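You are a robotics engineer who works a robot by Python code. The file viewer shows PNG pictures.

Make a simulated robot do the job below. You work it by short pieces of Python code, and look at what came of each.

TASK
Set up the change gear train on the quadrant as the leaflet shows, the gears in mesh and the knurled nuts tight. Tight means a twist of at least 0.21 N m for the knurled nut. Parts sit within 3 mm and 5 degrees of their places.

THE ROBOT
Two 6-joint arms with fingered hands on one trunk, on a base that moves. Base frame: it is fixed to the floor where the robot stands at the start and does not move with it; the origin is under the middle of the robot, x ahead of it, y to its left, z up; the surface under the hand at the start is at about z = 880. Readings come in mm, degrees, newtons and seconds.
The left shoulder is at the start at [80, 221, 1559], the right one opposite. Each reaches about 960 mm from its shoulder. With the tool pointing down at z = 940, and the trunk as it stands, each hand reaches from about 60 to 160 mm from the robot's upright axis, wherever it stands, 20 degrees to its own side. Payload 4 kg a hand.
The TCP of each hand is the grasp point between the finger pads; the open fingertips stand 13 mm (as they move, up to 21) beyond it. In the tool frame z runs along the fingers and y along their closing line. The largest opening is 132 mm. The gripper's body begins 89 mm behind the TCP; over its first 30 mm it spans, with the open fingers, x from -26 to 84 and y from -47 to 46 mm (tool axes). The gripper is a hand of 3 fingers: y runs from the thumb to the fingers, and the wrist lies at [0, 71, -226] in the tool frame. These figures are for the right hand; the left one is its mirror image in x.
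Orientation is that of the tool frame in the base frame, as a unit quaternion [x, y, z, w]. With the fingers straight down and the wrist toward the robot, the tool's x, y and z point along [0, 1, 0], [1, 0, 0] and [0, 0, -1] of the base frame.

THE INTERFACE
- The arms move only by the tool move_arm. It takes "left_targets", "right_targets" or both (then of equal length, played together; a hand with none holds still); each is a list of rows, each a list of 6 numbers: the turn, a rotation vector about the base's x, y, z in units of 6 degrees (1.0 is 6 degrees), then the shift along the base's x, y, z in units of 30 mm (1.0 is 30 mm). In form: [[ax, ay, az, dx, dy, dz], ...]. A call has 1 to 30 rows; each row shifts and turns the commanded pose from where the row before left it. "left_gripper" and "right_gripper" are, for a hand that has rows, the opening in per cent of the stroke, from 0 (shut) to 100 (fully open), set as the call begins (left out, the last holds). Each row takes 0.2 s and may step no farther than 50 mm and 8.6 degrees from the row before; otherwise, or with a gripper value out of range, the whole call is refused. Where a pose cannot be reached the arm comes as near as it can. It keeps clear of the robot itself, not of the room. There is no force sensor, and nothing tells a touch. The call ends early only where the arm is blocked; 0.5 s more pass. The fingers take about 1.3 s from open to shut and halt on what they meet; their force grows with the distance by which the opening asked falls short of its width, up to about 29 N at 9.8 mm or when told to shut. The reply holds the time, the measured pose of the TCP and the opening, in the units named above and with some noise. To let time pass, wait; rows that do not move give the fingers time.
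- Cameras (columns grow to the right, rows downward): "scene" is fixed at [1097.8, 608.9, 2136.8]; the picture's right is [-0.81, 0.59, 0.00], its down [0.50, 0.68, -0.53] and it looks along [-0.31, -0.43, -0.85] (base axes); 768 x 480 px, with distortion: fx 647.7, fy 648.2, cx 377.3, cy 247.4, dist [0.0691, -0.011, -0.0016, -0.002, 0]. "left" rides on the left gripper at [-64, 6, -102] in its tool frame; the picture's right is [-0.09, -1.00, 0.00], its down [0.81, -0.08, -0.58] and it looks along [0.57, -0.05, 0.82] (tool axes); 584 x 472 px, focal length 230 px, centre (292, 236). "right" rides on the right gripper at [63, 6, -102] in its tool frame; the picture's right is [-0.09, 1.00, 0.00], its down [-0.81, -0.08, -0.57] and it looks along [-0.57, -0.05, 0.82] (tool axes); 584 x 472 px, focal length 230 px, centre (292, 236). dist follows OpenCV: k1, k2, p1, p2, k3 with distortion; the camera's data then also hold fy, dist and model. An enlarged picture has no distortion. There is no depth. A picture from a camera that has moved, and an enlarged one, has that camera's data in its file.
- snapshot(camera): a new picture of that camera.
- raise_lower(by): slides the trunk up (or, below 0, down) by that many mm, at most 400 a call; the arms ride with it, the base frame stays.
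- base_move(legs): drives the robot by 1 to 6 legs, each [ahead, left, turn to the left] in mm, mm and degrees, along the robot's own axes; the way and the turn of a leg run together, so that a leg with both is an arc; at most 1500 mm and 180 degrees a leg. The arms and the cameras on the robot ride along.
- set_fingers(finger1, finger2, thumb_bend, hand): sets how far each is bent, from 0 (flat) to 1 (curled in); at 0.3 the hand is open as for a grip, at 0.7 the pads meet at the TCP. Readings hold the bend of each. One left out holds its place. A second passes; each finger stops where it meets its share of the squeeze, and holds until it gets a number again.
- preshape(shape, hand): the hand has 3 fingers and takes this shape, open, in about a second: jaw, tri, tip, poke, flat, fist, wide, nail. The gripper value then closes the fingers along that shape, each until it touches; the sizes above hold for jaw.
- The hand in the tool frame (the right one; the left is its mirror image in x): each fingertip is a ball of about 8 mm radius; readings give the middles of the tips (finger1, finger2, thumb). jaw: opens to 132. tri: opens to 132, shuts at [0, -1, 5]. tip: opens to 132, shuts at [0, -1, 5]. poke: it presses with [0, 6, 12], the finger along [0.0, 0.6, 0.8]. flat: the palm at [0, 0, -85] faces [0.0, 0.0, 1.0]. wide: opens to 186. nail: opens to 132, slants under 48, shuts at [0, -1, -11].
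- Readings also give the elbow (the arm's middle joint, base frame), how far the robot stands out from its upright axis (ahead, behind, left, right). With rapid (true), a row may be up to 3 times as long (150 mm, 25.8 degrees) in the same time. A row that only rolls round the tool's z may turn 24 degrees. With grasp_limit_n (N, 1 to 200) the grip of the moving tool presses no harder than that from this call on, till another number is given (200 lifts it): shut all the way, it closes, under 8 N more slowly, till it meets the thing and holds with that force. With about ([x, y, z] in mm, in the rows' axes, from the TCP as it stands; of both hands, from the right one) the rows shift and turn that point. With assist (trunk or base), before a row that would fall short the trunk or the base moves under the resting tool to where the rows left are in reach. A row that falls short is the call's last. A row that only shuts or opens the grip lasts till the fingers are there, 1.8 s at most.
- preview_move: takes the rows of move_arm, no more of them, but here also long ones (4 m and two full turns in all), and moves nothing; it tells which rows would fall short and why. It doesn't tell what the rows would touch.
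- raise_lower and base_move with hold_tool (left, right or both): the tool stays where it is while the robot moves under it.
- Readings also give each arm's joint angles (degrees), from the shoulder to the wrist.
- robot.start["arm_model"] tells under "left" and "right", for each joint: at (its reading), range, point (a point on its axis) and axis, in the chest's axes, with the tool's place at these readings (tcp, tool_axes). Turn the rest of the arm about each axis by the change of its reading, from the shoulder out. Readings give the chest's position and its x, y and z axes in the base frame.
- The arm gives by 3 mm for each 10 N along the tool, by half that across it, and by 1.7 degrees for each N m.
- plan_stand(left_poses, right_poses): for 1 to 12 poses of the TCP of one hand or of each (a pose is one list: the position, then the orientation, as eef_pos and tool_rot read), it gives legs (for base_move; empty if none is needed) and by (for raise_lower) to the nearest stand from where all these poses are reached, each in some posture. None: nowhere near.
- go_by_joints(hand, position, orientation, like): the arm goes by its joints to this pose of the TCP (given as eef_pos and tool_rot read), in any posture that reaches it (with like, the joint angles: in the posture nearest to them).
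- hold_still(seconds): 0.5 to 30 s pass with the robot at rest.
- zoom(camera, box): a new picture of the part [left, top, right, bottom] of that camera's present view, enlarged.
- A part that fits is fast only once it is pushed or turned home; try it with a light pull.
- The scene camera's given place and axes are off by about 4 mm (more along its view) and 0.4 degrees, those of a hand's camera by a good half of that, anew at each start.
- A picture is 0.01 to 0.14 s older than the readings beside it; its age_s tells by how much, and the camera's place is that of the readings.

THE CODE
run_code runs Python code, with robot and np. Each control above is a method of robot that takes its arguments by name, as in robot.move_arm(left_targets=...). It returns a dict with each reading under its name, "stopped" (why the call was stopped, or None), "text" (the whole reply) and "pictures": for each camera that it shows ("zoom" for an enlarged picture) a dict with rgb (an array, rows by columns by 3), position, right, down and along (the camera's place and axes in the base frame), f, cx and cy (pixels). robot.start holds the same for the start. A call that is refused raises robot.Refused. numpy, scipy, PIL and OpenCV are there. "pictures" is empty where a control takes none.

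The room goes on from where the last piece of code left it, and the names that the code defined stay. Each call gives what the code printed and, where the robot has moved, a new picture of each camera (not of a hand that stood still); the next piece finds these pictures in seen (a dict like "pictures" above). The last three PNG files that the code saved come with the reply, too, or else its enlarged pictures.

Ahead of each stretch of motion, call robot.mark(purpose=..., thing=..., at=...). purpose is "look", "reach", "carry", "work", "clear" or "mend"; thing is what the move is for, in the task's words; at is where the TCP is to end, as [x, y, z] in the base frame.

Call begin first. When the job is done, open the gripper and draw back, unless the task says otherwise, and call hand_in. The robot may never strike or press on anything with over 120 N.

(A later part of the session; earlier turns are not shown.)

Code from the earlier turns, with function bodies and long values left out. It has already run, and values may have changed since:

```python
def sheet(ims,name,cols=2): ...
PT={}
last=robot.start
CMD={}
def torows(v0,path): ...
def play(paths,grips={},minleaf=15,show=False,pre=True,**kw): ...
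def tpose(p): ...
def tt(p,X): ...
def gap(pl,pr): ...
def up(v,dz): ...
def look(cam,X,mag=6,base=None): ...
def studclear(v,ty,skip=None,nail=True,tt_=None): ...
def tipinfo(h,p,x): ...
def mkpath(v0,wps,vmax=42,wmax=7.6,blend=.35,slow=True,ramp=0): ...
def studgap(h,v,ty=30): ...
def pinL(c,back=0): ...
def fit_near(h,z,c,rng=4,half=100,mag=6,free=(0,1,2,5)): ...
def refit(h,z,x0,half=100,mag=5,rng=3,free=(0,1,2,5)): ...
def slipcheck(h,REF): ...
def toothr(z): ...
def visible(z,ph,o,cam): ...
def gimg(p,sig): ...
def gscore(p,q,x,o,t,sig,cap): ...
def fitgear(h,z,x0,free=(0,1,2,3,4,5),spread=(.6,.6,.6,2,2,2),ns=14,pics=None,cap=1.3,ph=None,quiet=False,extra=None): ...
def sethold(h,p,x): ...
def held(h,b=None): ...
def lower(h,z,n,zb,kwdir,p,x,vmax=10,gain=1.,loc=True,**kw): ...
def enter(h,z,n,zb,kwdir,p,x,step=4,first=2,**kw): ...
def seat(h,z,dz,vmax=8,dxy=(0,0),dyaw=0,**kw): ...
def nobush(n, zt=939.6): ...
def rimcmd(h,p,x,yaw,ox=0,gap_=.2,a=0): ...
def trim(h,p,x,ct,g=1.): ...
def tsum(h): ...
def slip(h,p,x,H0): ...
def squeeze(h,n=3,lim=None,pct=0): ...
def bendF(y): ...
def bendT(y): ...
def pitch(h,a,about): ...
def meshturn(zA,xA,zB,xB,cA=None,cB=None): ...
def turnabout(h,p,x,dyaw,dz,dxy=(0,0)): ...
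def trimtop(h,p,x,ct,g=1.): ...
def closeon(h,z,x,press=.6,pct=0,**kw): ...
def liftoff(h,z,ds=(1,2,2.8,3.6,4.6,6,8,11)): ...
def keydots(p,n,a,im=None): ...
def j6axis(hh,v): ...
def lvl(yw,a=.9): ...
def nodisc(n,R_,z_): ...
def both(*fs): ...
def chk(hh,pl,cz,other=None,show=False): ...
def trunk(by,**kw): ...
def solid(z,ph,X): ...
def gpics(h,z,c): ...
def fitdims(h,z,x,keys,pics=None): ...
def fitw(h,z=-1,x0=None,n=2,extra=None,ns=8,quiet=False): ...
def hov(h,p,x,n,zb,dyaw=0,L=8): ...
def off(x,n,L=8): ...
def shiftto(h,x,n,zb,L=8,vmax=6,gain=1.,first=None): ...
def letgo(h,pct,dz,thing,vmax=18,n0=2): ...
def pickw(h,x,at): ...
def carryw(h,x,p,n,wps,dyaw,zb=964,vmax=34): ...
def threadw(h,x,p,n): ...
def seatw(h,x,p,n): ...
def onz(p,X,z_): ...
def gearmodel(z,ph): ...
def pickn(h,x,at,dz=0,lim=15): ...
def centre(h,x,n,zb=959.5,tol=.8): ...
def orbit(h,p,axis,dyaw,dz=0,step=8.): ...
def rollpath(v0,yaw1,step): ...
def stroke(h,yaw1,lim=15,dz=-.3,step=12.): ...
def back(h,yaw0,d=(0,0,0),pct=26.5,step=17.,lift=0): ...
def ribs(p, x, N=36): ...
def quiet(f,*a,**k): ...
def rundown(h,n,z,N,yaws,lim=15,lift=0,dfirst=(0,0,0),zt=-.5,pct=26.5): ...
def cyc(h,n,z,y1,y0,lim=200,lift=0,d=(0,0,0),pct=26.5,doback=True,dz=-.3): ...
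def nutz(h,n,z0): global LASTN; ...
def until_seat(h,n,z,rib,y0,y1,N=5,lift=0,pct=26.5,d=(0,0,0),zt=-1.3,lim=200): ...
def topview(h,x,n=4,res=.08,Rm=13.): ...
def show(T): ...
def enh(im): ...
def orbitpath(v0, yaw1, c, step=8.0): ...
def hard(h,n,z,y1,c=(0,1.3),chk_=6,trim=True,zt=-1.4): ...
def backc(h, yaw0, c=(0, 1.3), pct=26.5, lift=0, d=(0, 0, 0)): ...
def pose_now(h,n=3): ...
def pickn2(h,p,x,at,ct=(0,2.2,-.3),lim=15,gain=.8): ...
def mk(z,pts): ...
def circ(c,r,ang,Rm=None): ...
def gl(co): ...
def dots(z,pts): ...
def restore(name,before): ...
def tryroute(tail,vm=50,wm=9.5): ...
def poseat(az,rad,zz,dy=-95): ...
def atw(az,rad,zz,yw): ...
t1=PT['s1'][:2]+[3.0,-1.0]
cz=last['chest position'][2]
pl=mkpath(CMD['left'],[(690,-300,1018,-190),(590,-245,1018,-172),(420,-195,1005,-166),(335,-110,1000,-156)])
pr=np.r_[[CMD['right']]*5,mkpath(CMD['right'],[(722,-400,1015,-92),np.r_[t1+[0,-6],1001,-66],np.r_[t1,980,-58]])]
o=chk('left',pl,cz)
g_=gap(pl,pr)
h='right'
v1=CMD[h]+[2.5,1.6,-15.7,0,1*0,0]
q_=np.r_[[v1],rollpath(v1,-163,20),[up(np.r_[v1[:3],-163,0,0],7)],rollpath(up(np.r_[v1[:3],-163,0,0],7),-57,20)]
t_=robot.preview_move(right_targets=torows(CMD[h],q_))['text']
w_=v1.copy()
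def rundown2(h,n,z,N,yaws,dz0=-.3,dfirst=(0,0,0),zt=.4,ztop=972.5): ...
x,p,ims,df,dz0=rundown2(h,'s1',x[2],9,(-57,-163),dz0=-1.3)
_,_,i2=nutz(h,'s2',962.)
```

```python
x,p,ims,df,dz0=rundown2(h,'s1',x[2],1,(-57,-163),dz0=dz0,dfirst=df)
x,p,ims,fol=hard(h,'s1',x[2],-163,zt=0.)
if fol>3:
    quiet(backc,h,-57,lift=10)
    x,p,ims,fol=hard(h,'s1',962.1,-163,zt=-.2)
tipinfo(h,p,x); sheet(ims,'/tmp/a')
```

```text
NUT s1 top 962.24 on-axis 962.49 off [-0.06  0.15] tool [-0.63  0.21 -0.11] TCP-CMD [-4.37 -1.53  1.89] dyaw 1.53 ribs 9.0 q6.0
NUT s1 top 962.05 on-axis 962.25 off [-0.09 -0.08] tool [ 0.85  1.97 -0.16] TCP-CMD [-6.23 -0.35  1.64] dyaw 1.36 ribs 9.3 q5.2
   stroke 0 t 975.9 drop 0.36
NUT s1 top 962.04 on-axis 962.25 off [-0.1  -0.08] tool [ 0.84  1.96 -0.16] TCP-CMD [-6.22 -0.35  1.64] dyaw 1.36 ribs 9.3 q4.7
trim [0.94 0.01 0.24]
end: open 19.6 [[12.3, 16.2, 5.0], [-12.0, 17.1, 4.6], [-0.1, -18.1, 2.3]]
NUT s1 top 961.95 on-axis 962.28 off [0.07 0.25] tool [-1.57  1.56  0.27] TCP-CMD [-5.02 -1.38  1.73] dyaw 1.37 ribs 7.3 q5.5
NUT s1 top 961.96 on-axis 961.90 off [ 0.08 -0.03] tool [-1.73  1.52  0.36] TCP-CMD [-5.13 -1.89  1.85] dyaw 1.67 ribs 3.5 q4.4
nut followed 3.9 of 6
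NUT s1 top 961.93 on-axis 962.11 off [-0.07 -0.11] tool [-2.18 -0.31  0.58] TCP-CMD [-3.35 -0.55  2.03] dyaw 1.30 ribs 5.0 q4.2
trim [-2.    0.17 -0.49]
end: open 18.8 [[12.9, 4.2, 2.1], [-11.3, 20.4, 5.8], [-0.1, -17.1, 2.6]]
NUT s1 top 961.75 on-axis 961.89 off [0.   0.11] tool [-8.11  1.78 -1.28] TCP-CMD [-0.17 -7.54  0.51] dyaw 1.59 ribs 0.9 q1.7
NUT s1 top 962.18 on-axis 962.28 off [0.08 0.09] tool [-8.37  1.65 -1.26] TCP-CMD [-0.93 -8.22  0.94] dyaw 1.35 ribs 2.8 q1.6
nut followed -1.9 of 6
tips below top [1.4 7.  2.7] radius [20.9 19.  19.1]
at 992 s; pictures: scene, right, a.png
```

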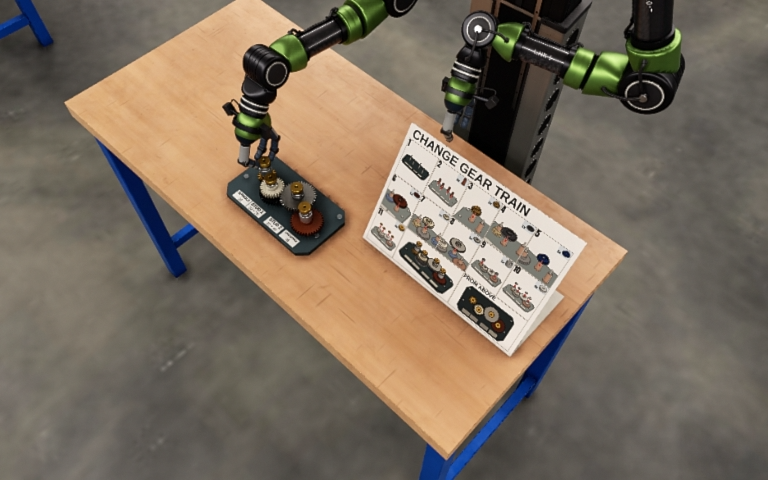

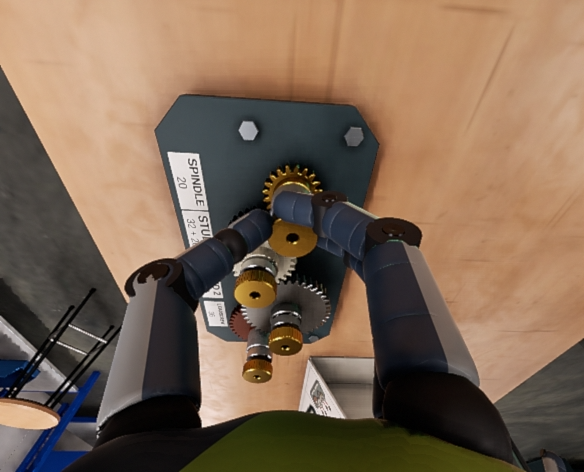

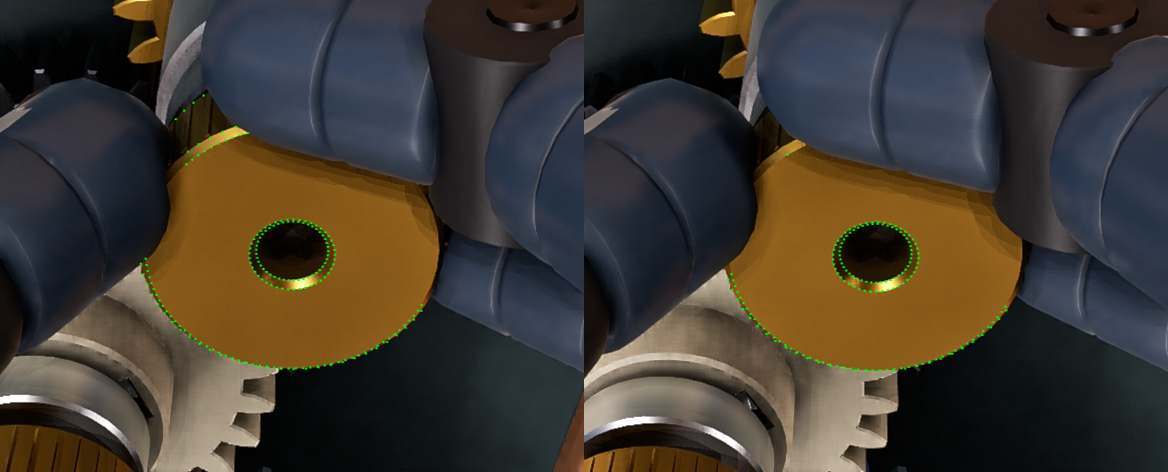

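```python
a_,_=pose_now(h)
r=play({h:np.array([CMD[h]])},{h:26.5},pre=False)
c_,_=pose_now(h); print('spring',(a_-c_).round(2)); x,p,ims=nutz(h,'s1',962.); tipinfo(h,p,x); _,_,i2=nutz(h,'s2',962.)
print([studclear(np.r_[PT['s1'][:2],961,y,0,0],25,skip='s1',nail=False,tt_=26.5)['s2'] for y in (-120,-124,-128,-132,-136)])
sheet(ims+i2,'/tmp/a')
```

```text
right t 993.6 cmd [ 735.35 -318.52  959.99 -163.      0.      0.  ] err [-4.15 -0.48  1.81  1.14 -0.19  0.13] open 36.3 cz 1584.4 tips [[12.6, 26.1, 5.1], [-11.9, 26.6, 4.6], [-0.3, -26.5, 3.2]]
spring [ 3.44 -6.43 -1.32  0.19 -0.18  0.04]
NUT s1 top 961.83 on-axis 962.13 off [0.12 0.22] tool [-1.3   0.32  0.43] TCP-CMD [-4.37 -1.79  2.26] dyaw 1.17 ribs 2.0 q6.1
tips below top [4.8 4.3 3. ] radius [29.3 28.3 26.8]
NUT s2 top 961.76 on-axis 962.13 off [0.14 0.41] tool [-45.15 -28.48   0.44] TCP-CMD [-4.37 -1.79  2.26] dyaw 1.17 ribs 0.0 q6.5
[-1.3, 0.2, 2.0, 4.0, 6.2]
at 994 s; pictures: scene, right, a.png
```

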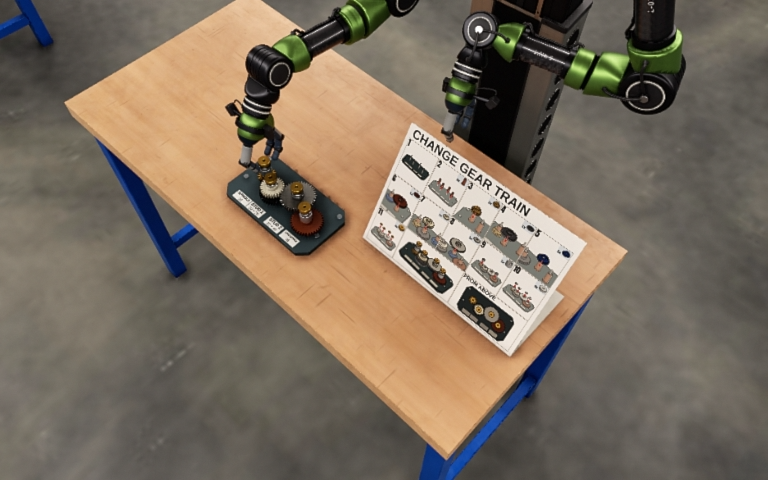

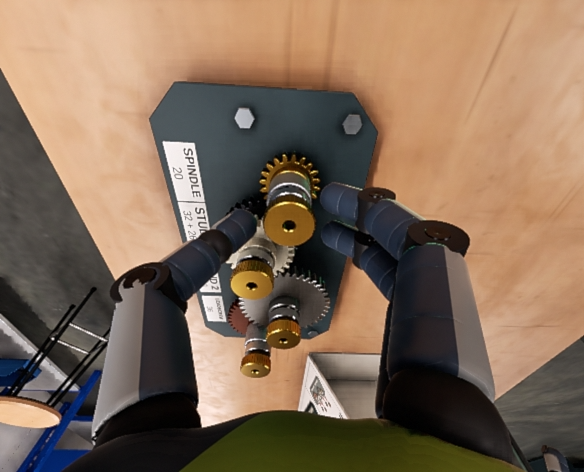

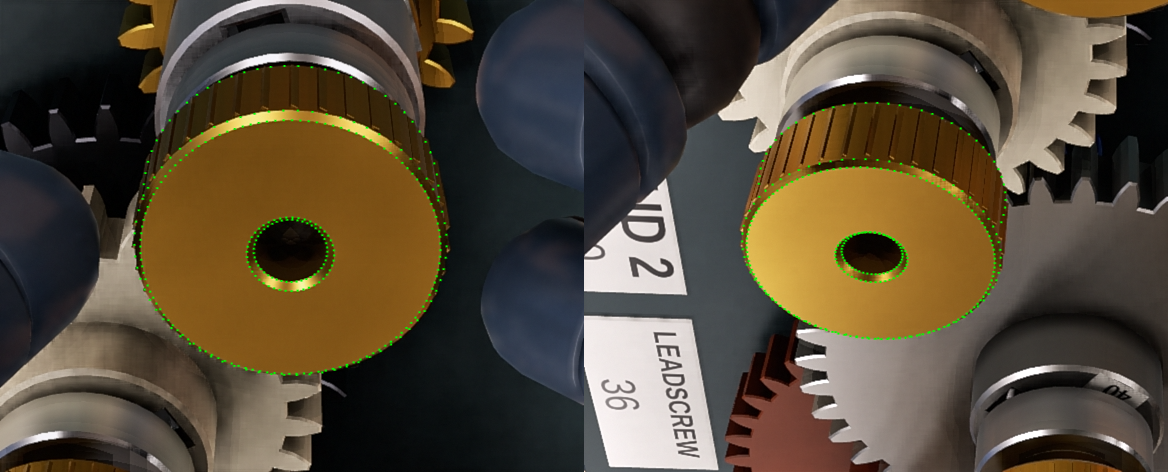

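```python
P_,R_=tpose(p); dd_=np.r_[PT['s1'][:2],962.]-(P_+R_@np.array([0.2,1.0,-1.4])); print(dd_)
robot.mark(purpose='work',thing='knurled nut',at=[*map(float,PT['s1'][:2]),961.])
v_=CMD[h]+np.r_[dd_*.9,0,0,0]; w_=v_.copy(); w_[3]=-131
quiet(play,{h:np.array([CMD[h]+(w_-CMD[h])*f for f in (.2,.45,.7,.9,1)])},pre=False)
x,p,ims,fol=hard(h,'s1',962.0,-163,c=(0.2,1.3),zt=-1.4); tipinfo(h,p,x); sheet(ims,'/tmp/a')
```

```text
[ 0.05  1.42 -1.66]
NUT s1 top 962.07 on-axis 962.08 off [0.04 0.05] tool [-0.04  1.39 -1.06] TCP-CMD [-4.29 -1.06  2.51] dyaw 0.97 ribs 1.7 q5.6
trim [-0.23  0.02 -0.33]
end: open 21.7 [[12.3, 13.6, 4.2], [-12.3, 17.2, 4.7], [0.2, -17.0, 2.2]]
NUT s1 top 961.69 on-axis 961.93 off [0.16 0.23] tool [-3.66  1.73 -1.49] TCP-CMD [-2.44 -4.12  1.68] dyaw 1.28 ribs 0.9 q5.0
NUT s1 top 961.74 on-axis 962.14 off [0.01 0.28] tool [-3.84  1.69 -1.47] TCP-CMD [-2.91 -4.44  1.77] dyaw 1.51 ribs 0.4 q5.6
nut followed 0.5 of 6
tips below top [5.9 6.4 4. ] radius [20.1 17.7 19.1]
at 999 s; pictures: scene, right, a.png
```

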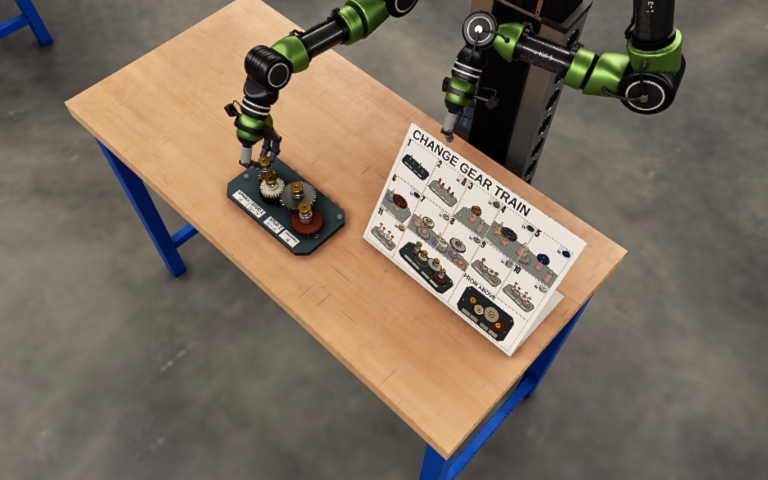

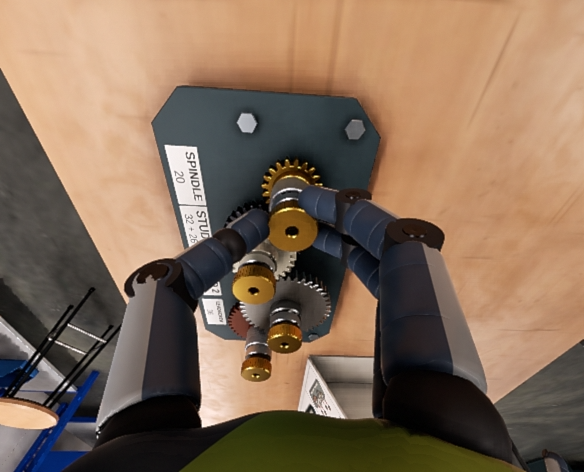

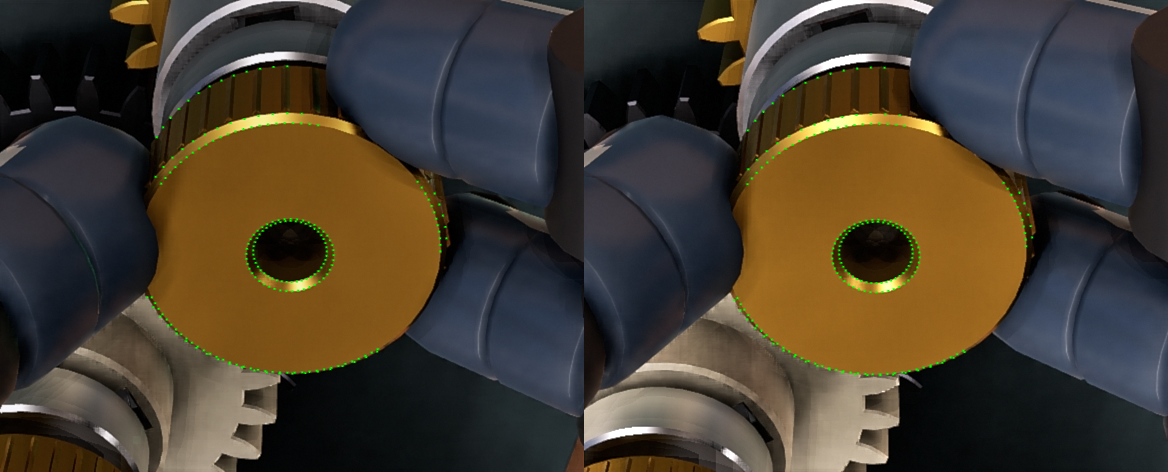

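```python
a_,_=pose_now(h); ja=np.array(last[h+'_joint angles'])
robot.mark(purpose='clear',thing='knurled nut',at=[float(v) for v in CMD[h][:3]])
r=play({h:np.array([CMD[h]])},{h:26.5},pre=False)
c_,_=pose_now(h); jb=np.array(last[h+'_joint angles']); print('spring',(a_-c_).round(2),'twist %.2f'%((a_-c_)[3]/1.7),'joints',ja-jb)
ims=[]
for n_ in ('s1','s2','s3','s4'):
    x,p,i_=nutz(h,n_,962.); ims+=i_
sheet(ims,'/tmp/a')
```

```text
right t 1000.1 cmd [ 735.88 -317.78  958.5  -163.      0.      0.  ] err [-4.18  0.18  1.6   1.23 -0.12  0.23] open 35.6 cz 1585.6 tips [[11.7, 25.7, 4.9], [-12.3, 24.8, 5.2], [-0.9, -26.3, 3.9]]
spring [ 1.26 -4.14 -0.14  0.41 -0.22 -0.12] twist 0.24 joints [ 0.3  0.1  0.  -0.1  0.4 -0.1 -1. ]
NUT s1 top 961.83 on-axis 962.18 off [0.04 0.24] tool [ 0.55  1.79 -1.42] TCP-CMD [-4.17 -0.3   1.91] dyaw 1.10 ribs 1.8 q5.9
NUT s2 top 962.01 on-axis 962.15 off [0.08 0.16] tool [-43.07 -26.9   -1.67] TCP-CMD [-4.17 -0.3   1.9 ] dyaw 1.10 ribs 0.0 q6.2
NUT s3 top 961.76 on-axis 962.14 off [0.04 0.67] tool [-108.33  -13.55   -1.35] TCP-CMD [-4.17 -0.29  1.9 ] dyaw 1.10 ribs 6.7 q4.9
NUT s4 top 962.55 on-axis 962.22 off [ 0.24 -0.71] tool [-155.59  -45.22   -2.22] TCP-CMD [-4.17 -0.3   1.9 ] dyaw 1.10 ribs 1.7 q6.1
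at 1000 s; pictures: scene, right, a.png
```

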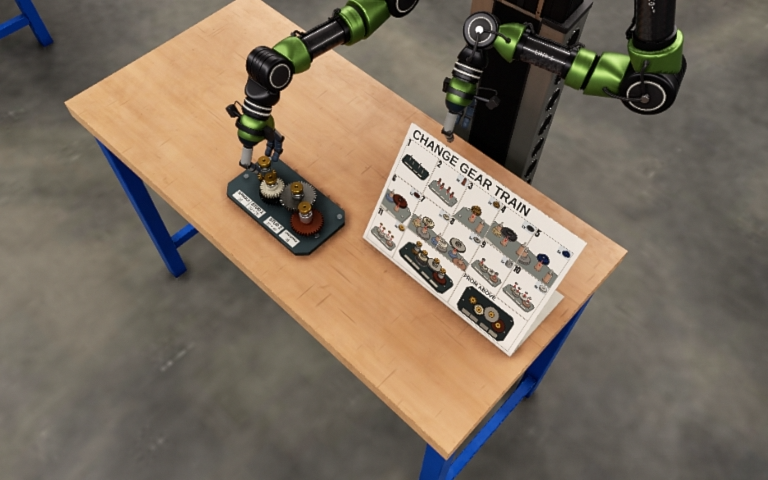

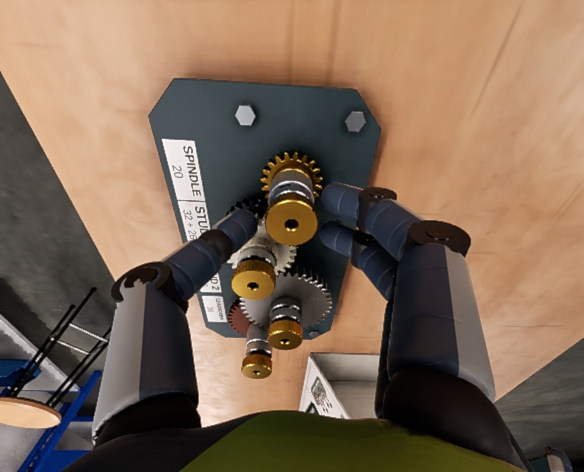

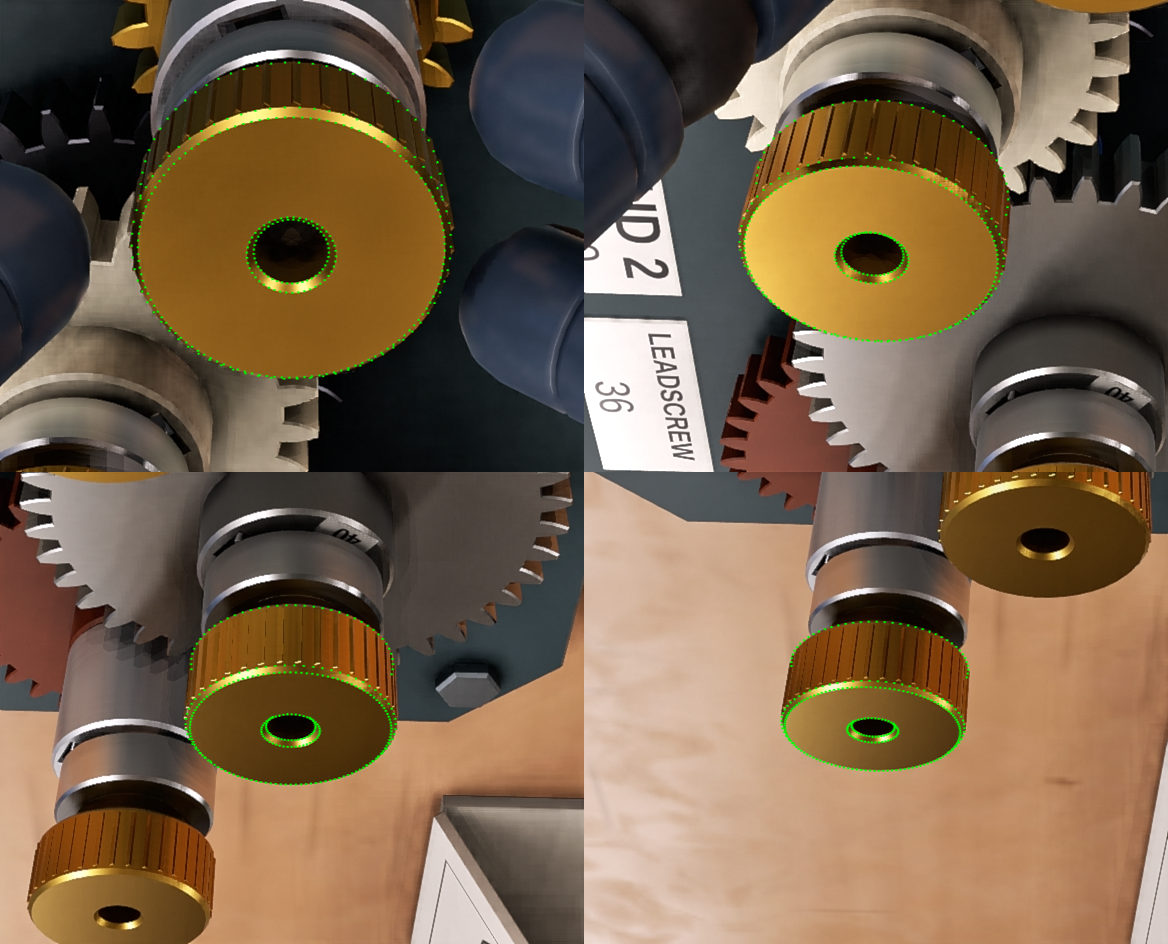

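```python
END=np.array([610,-430,1035,-140,0,0.])
pr=mkpath(CMD['right'],[up(CMD['right'],42),END])
o=chk('right',pr,cz,other=CMD['left']); print([(a[0],a[2]) for a in o],[studclear(v,26,nail=False) for v in pr[:3]])
robot.mark(purpose='clear',thing='knurled nut',at=[float(a) for a in END[:3]])
r=play({'right':pr})
z1=look('scene',np.array([725,-235,925.]),4.5); z2=look('right',np.array([728,-240,930.]),2.5); z3=look('left',np.array([728,-240,930.]),3)
sheet([z1],'/tmp/a'); sheet([z2,z3],'/tmp/b')
```

```text
[(6, 110), (10, 109), (20, 107), (29, 104), (32, 99), (29, 91), (28, 88)] [{'s1': 17.1, 's2': 23.9, 's3': 66.2, 's4': 127.8}, {'s1': 36.1, 's2': 43.8, 's3': 92.6, 's4': 147.8}, {'s1': 44.3, 's2': 66.8, 's3': 108.5, 's4': 165.7}]
right t 1002.1 cmd [ 610. -430. 1035. -140.    0.    0.] err [-5.5  -1.2   3.1   1.23 -0.2  -0.16] open 35.3 cz 1585.6 tips [[11.7, 25.7, 4.9], [-12.3, 24.8, 5.2], [-0.9, -26.3, 3.9]]
at 1002 s; pictures: scene, right, a.png, b.png
```

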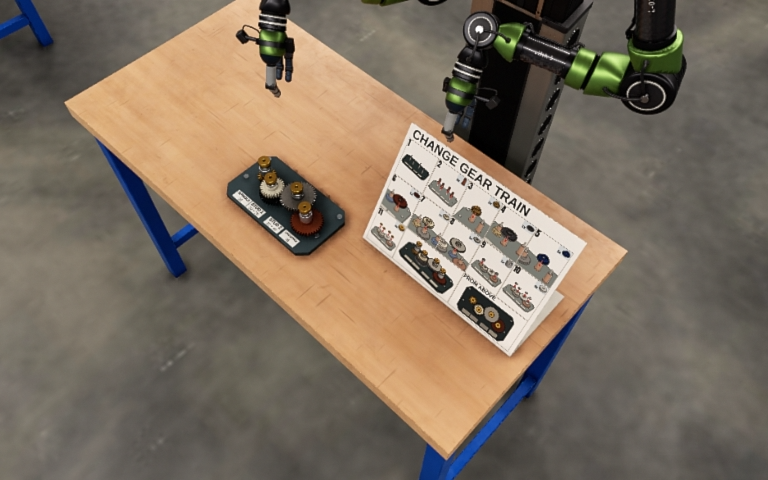

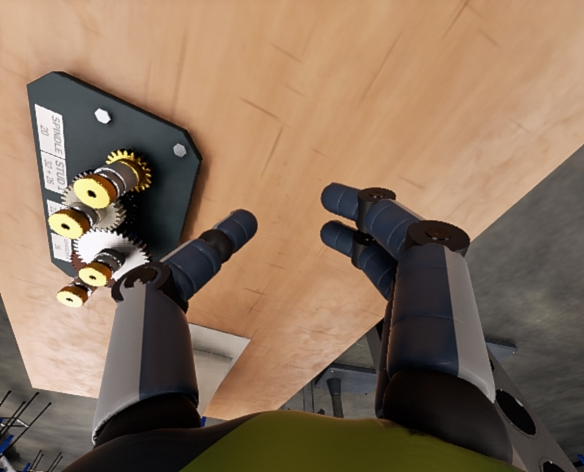

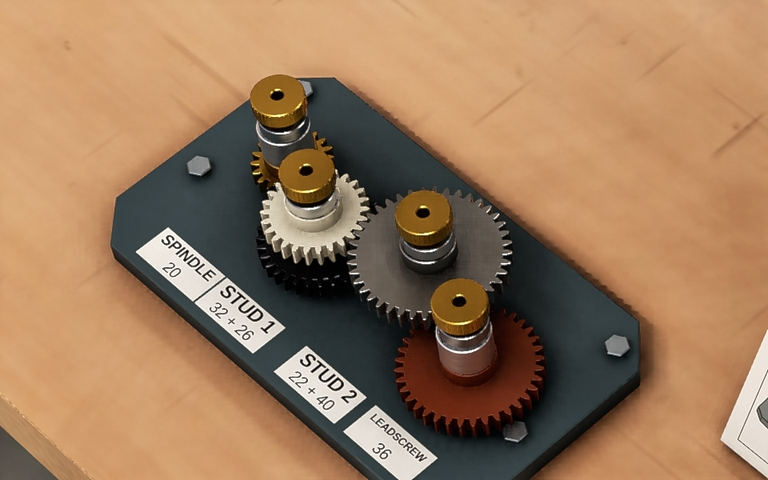

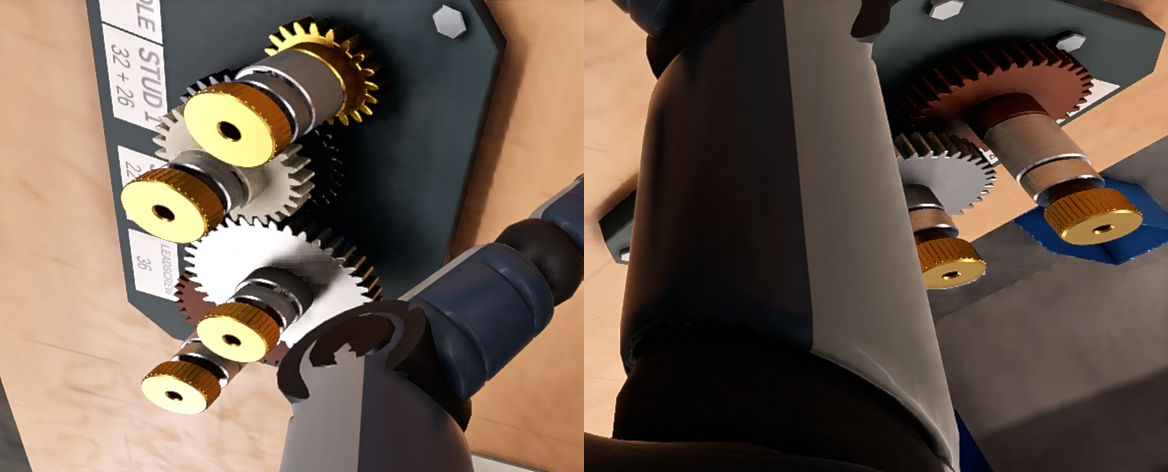

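```python
zl=robot.zoom(camera='scene',box=[355,200,535,345])['pictures']['zoom']
now=robot.snapshot(camera='scene')['pictures']['scene']['rgb']; st=robot.start['pictures']['scene']['rgb']
sheet([zl],'/tmp/a'); sheet([st,now],'/tmp/b')
```

```text
at 1002 s; pictures: a.png, b.png
```

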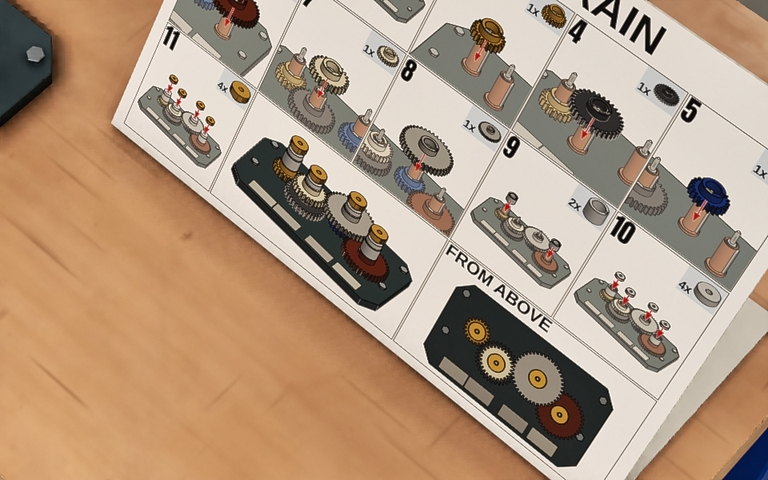

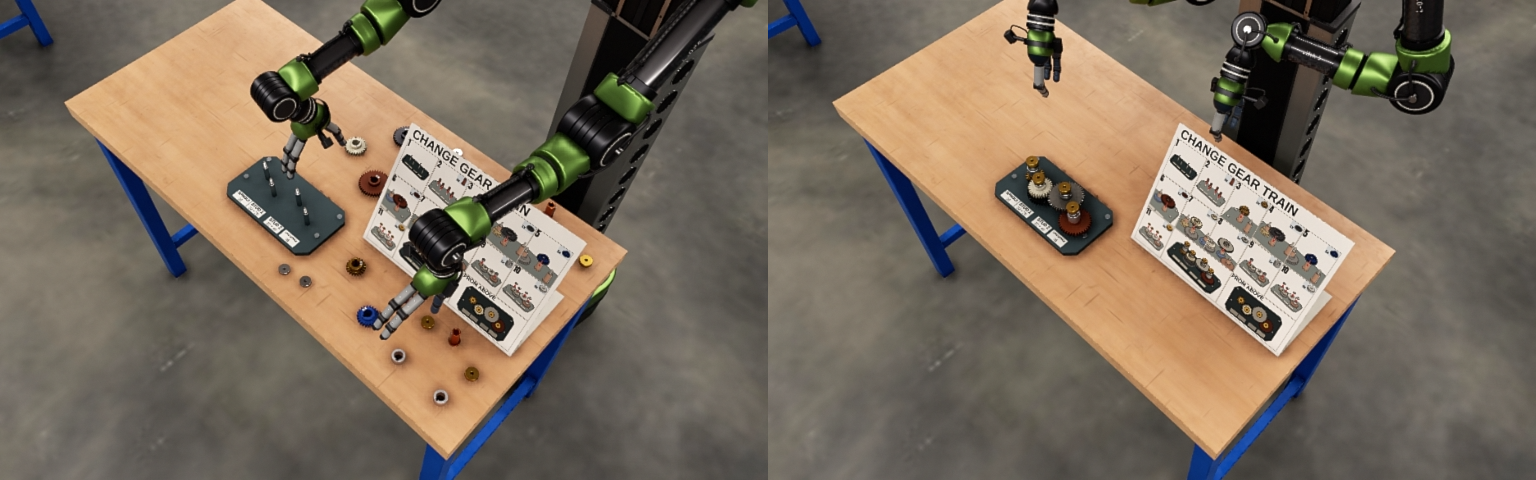

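Request:
hand_in()

```text
Handed in.
```

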